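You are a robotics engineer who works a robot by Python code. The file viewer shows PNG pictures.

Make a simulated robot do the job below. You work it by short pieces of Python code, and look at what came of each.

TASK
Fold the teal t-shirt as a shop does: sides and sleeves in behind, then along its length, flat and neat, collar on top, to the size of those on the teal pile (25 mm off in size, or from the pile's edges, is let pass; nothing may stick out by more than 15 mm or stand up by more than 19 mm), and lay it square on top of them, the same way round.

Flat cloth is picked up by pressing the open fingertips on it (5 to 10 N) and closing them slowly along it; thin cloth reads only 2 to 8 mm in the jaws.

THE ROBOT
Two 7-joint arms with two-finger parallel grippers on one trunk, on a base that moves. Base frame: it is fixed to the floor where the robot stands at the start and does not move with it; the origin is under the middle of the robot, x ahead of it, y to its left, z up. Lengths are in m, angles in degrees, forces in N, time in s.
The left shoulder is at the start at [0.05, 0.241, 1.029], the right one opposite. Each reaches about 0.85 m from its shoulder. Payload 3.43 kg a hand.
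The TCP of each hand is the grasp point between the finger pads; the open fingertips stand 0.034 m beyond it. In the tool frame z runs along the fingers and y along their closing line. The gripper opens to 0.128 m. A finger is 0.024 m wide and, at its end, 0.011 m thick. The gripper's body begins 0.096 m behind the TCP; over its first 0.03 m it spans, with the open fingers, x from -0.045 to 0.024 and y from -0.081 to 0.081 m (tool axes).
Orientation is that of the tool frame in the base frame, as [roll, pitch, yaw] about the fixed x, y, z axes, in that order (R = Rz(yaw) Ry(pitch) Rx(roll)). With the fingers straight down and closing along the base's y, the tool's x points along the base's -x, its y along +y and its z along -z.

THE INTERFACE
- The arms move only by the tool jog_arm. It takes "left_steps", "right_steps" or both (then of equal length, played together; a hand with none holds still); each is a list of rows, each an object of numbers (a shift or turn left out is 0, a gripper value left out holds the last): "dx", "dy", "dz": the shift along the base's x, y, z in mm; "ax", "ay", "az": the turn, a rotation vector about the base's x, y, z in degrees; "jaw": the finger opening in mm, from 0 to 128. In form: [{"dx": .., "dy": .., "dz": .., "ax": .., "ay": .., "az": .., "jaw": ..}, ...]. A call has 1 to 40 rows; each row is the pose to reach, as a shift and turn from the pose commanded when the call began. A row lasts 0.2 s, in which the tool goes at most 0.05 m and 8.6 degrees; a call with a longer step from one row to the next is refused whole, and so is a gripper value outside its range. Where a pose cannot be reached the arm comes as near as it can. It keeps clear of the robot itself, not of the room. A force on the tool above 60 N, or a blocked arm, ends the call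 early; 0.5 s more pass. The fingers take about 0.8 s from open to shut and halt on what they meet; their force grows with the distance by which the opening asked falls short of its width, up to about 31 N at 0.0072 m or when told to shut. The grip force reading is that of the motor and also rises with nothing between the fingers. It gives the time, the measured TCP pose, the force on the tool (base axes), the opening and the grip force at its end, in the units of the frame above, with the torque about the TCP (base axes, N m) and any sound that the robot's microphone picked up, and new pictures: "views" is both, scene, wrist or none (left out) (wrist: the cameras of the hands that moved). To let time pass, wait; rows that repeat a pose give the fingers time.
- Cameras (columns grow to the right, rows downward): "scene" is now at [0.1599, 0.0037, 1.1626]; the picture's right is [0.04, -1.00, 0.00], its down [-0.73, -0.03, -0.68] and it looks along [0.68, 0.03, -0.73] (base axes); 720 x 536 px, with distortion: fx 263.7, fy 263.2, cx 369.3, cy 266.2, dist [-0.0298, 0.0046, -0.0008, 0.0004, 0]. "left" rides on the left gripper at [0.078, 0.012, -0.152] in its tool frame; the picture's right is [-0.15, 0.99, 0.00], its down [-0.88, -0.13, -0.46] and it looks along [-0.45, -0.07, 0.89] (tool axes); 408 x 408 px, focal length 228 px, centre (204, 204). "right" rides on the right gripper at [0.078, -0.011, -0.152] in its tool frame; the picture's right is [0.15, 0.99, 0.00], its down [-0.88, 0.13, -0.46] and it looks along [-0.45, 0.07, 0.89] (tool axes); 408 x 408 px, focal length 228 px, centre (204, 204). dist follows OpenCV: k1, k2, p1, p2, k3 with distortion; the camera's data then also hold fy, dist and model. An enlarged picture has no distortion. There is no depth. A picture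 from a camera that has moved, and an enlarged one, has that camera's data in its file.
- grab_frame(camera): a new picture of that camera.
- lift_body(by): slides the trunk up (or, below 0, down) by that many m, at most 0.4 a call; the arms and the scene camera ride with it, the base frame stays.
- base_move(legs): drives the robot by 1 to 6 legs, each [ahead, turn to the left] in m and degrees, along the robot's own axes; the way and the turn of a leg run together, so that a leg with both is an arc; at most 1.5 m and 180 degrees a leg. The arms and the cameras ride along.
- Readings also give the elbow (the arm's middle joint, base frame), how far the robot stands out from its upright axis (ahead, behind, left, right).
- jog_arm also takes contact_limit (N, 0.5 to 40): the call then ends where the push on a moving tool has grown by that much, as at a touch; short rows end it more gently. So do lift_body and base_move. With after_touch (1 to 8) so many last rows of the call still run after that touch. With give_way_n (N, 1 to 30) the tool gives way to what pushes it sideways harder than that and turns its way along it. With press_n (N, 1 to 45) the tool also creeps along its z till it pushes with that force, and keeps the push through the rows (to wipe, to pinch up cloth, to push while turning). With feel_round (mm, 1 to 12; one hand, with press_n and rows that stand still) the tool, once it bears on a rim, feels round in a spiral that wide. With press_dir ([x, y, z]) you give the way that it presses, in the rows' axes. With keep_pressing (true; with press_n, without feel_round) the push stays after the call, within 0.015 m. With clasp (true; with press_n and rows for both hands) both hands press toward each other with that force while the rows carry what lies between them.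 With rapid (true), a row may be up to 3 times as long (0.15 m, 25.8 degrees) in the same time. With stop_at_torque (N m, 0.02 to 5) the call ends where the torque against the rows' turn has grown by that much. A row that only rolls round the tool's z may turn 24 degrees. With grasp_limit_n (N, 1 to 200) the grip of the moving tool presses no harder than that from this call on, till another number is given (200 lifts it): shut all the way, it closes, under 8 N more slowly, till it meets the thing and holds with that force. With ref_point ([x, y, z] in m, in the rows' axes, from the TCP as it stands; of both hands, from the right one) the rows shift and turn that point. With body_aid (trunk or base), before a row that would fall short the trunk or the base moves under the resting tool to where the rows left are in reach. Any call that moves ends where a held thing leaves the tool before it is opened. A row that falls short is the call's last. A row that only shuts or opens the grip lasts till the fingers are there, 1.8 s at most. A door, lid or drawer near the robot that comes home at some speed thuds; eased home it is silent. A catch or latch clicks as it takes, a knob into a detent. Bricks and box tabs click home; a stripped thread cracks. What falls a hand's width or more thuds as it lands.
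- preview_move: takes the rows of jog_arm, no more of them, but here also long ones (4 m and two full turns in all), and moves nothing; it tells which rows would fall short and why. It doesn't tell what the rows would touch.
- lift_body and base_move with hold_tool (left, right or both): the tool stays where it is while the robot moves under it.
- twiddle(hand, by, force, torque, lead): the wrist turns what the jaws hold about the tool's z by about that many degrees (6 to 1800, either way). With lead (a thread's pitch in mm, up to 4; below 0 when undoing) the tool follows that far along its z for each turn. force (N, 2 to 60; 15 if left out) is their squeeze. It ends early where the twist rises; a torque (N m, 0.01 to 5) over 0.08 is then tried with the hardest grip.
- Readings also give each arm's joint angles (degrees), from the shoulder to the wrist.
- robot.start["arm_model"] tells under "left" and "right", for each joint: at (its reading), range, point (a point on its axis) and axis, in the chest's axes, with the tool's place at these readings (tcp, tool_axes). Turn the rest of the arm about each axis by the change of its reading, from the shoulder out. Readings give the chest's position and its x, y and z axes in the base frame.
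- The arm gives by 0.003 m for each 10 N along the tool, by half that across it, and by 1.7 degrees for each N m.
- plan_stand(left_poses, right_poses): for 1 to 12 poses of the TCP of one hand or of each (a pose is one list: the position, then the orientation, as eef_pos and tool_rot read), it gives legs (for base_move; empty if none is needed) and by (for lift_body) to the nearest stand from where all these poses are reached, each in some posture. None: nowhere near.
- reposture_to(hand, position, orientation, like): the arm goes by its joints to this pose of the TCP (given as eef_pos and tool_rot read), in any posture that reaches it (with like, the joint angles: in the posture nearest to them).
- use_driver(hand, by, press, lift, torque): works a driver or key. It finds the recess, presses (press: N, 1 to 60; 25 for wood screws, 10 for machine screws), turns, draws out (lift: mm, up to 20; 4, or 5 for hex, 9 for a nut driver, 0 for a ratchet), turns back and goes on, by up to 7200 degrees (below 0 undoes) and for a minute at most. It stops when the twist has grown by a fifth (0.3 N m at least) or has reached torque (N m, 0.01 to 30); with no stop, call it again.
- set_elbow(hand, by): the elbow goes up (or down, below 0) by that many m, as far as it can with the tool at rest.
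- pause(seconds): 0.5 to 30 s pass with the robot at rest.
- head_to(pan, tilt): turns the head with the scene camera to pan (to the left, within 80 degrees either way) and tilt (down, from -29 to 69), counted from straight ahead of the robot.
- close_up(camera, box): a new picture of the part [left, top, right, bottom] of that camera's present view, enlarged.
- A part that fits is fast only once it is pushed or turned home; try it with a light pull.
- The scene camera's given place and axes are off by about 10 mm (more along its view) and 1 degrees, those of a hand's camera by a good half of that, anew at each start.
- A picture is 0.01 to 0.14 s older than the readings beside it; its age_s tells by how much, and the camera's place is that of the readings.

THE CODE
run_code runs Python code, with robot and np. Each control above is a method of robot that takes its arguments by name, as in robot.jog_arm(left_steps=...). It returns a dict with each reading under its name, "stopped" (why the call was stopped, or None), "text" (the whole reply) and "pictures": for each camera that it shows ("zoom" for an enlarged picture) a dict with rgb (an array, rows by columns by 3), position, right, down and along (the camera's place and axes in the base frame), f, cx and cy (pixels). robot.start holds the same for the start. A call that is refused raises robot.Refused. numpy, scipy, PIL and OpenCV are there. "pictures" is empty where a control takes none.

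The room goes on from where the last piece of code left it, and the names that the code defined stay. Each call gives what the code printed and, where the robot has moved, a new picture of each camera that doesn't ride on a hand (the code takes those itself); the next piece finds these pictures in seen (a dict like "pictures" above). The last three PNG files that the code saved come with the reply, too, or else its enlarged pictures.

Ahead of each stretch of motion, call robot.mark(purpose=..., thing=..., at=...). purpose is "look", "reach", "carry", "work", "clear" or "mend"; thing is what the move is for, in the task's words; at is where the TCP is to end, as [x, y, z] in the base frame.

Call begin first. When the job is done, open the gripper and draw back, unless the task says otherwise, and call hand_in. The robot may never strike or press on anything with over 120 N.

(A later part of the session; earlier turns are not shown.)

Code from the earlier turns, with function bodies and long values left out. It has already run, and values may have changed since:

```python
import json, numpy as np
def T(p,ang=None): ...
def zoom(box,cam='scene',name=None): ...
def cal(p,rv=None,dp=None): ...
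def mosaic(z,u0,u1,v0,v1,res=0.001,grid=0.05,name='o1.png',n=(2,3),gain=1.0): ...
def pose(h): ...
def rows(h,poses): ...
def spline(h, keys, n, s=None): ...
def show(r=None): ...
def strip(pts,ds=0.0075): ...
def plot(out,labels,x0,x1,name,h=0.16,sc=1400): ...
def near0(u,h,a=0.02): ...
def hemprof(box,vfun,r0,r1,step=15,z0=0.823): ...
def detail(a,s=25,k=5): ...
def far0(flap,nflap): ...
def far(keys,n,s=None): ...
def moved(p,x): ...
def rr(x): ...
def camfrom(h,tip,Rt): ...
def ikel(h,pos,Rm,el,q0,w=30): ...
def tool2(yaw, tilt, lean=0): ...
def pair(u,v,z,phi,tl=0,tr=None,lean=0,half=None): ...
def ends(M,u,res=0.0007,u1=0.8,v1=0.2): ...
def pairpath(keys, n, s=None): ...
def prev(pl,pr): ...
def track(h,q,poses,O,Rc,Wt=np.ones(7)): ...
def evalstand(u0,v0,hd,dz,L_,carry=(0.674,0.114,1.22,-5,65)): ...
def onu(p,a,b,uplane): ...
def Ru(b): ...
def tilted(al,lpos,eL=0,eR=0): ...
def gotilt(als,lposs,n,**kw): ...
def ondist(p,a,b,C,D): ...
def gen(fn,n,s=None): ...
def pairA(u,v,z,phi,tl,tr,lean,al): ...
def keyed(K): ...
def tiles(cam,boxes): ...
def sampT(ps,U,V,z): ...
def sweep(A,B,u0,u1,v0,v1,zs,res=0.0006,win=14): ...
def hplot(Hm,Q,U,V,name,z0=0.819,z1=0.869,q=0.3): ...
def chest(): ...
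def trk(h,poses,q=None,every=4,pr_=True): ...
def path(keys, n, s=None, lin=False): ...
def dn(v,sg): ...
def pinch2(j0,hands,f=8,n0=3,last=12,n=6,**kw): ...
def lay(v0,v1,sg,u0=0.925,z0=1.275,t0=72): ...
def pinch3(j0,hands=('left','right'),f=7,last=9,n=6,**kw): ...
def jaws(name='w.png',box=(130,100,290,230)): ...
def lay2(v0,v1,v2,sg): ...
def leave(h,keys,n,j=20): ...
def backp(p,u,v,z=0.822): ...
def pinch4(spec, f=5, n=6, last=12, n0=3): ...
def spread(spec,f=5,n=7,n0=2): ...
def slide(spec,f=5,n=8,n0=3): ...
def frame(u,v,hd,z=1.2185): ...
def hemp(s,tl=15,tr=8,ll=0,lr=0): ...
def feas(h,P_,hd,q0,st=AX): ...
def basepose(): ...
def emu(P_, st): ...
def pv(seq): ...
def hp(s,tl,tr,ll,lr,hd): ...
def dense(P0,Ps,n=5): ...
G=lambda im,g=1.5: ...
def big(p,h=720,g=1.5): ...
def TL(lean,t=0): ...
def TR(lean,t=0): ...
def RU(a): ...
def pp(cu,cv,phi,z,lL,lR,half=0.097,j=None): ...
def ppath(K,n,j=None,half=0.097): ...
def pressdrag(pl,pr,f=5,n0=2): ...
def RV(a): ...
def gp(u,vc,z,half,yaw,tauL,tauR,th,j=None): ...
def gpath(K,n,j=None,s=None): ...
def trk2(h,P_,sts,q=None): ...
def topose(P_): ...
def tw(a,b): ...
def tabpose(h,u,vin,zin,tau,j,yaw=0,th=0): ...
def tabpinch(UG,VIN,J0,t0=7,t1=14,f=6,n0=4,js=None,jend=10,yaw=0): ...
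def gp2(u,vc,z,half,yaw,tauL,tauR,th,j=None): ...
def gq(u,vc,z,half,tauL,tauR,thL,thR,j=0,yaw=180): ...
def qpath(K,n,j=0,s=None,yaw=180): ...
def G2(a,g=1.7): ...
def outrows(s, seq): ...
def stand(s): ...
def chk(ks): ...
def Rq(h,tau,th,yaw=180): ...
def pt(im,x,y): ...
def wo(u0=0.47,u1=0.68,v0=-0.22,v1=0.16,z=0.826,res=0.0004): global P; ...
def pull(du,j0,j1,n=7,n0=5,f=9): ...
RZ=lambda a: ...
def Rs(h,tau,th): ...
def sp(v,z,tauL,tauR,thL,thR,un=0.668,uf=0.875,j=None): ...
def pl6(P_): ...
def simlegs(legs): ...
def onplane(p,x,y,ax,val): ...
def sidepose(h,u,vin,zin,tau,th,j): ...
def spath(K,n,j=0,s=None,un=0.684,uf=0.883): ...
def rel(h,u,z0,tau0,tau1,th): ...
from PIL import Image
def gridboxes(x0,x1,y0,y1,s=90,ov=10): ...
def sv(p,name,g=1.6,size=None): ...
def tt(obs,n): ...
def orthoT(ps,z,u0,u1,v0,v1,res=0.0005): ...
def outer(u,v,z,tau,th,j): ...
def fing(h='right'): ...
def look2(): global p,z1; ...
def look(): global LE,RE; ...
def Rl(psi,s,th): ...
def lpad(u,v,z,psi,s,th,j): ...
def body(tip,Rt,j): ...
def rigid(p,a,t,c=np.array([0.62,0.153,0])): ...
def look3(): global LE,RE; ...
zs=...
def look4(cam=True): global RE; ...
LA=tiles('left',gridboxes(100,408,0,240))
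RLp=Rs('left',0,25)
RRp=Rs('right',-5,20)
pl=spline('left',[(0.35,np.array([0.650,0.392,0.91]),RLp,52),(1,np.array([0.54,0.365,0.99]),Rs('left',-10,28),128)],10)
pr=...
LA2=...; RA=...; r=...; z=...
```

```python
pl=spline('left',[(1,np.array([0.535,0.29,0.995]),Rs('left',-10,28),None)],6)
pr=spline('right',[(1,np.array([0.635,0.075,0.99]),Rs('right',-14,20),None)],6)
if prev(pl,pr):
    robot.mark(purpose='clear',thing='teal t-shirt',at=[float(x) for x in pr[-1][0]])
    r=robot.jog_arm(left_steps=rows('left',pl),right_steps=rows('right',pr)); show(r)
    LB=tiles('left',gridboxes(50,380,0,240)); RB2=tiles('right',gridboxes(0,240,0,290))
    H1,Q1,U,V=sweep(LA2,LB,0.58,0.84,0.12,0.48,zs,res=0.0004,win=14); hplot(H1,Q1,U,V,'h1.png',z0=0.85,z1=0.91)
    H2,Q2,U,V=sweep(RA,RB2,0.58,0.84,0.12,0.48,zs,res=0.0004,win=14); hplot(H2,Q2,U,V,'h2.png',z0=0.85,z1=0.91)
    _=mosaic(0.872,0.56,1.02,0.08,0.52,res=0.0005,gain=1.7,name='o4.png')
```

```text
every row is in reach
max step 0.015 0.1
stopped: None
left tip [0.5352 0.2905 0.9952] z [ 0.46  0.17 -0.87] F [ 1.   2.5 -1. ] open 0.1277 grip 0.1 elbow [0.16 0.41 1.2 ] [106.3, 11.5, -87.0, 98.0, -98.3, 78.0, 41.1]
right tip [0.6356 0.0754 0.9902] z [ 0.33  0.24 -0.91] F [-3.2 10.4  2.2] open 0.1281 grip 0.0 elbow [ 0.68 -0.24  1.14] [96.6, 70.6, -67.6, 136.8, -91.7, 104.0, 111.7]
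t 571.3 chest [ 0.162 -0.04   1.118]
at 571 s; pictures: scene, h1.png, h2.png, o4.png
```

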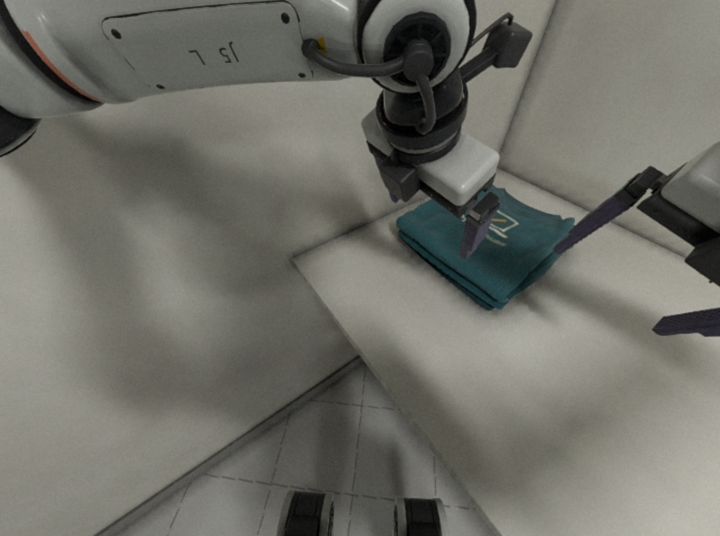

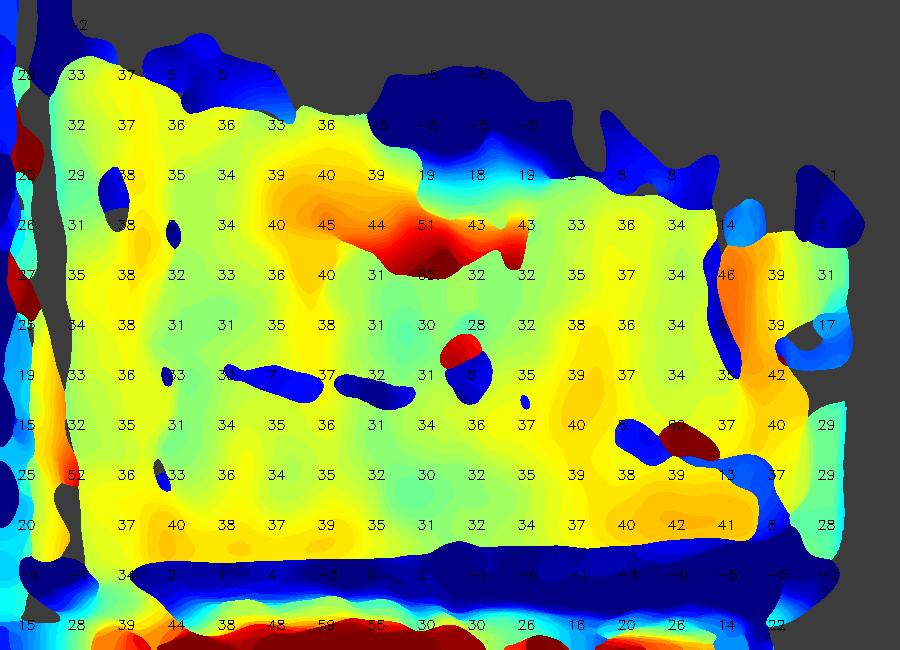

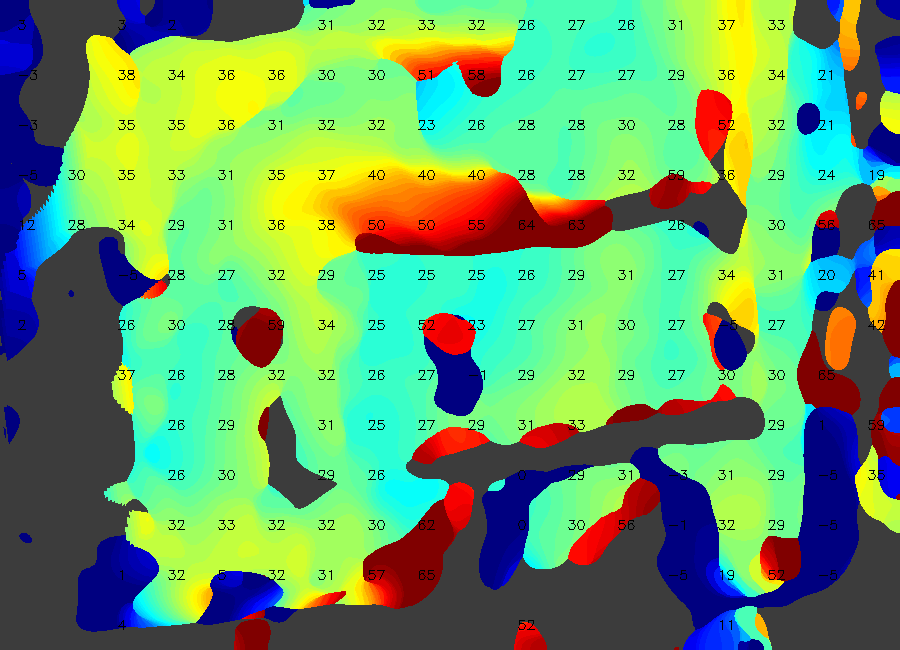

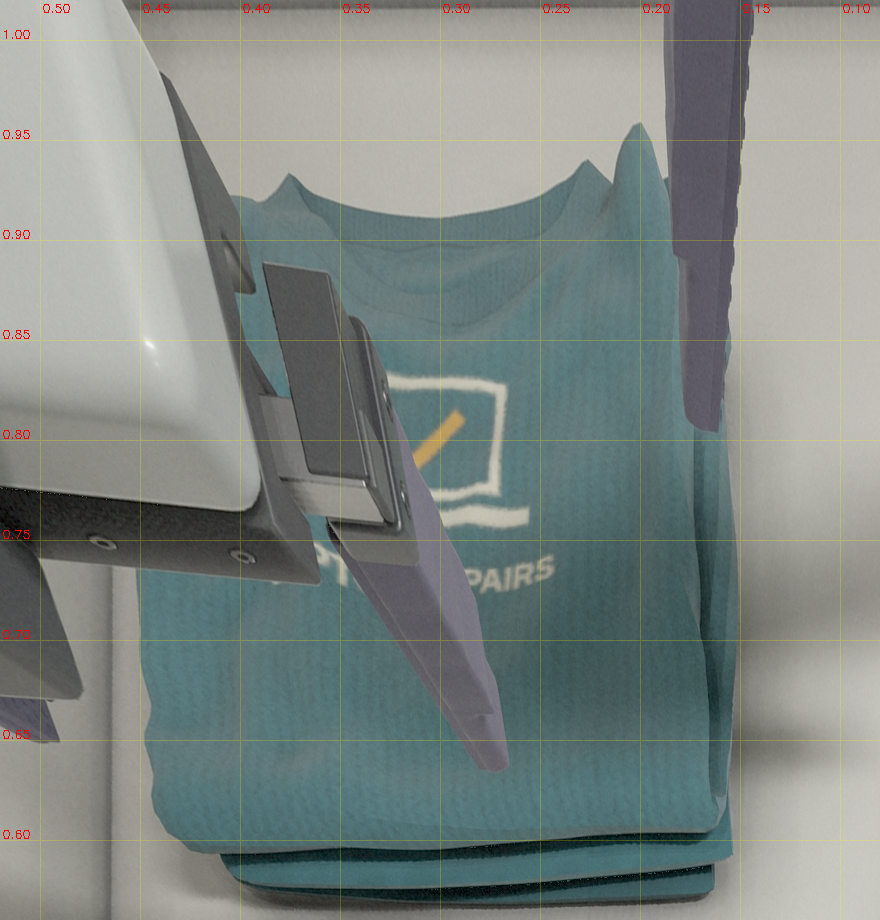

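```python
robot.mark(purpose='clear',thing='teal t-shirt',at=[float(x) for x in pose('right')[0]+[0,0,0.1]])
r=robot.lift_body(by=0.10); show(r)
LF=tiles('left',gridboxes(80,380,0,240)); RF=tiles('right',gridboxes(0,280,0,290))
Image.fromarray(np.hstack([orthoT(LF,0.875,0.57,1.0,0.11,0.49,res=0.0006),orthoT(RF,0.875,0.57,1.0,0.11,0.49,res=0.0006)])).save('a.png')
z=cal(zoom([385,195,585,345])); sv(z,'c.png',g=1.8,size=(1080,810))
```

```text
stopped: None
left tip [0.5355 0.2901 1.0942] z [ 0.46  0.17 -0.87] F [ 1.3  2.1 -1.7] open 0.1277 grip 0.2 elbow [0.16 0.41 1.31] [107.0, 11.5, -87.6, 97.8, -97.5, 77.4, 41.1]
right tip [0.6353 0.0752 1.0895] z [ 0.33  0.24 -0.91] F [-2.3 10.2  0.5] open 0.1281 grip 0.0 elbow [ 0.68 -0.24  1.24] [99.4, 70.7, -70.2, 136.7, -91.0, 103.4, 111.9]
t 573.1 chest [ 0.162 -0.04   1.215]
c.png (1080, 810)
at 573 s; pictures: scene, a.png, c.png
```

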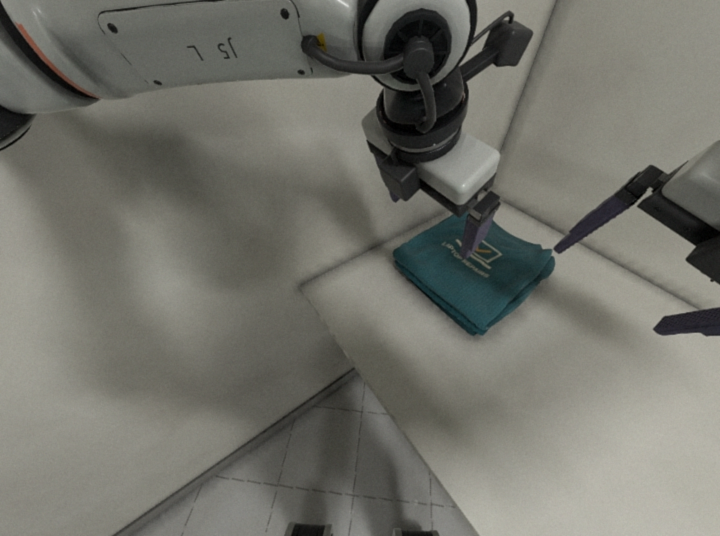

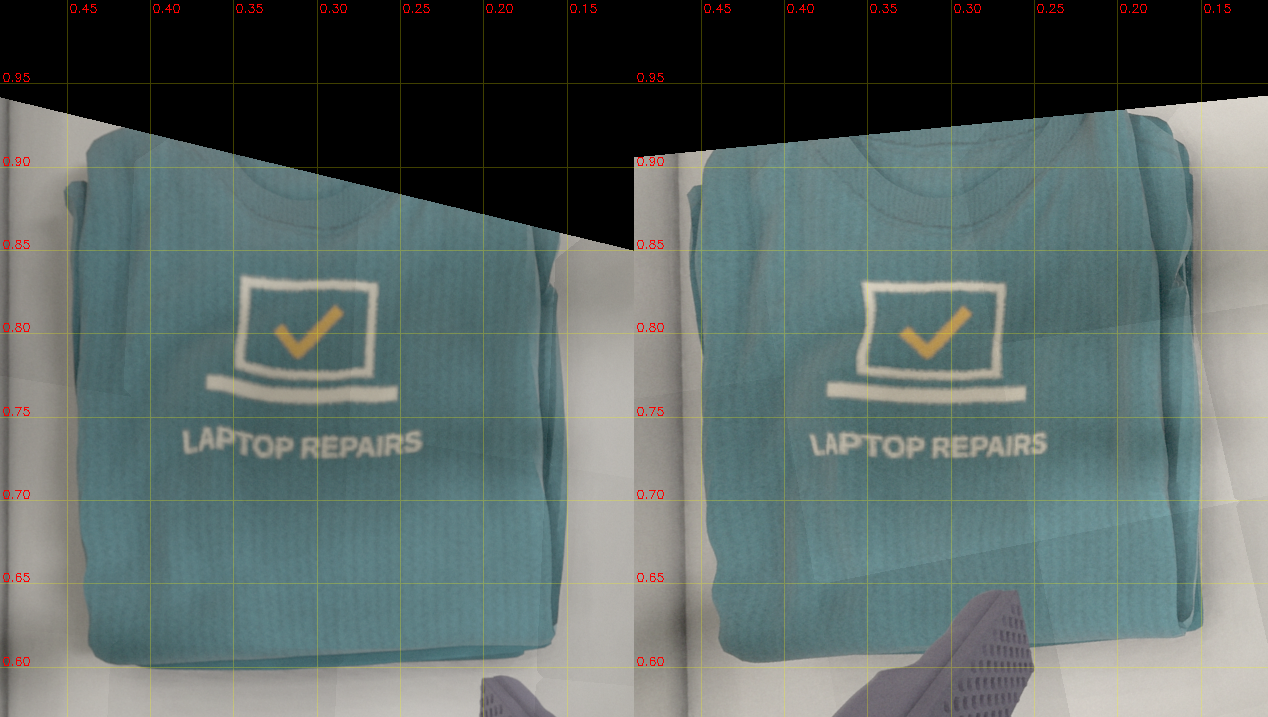

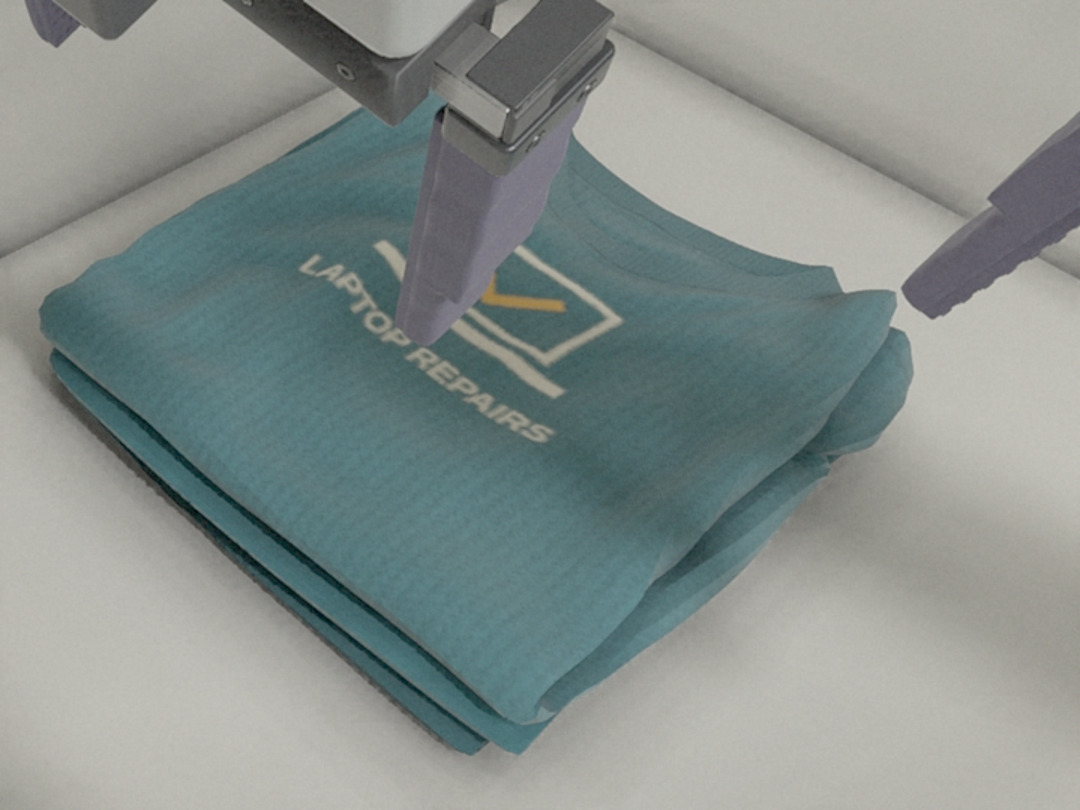

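Request:
hand_in()

```text
Handed in.
```

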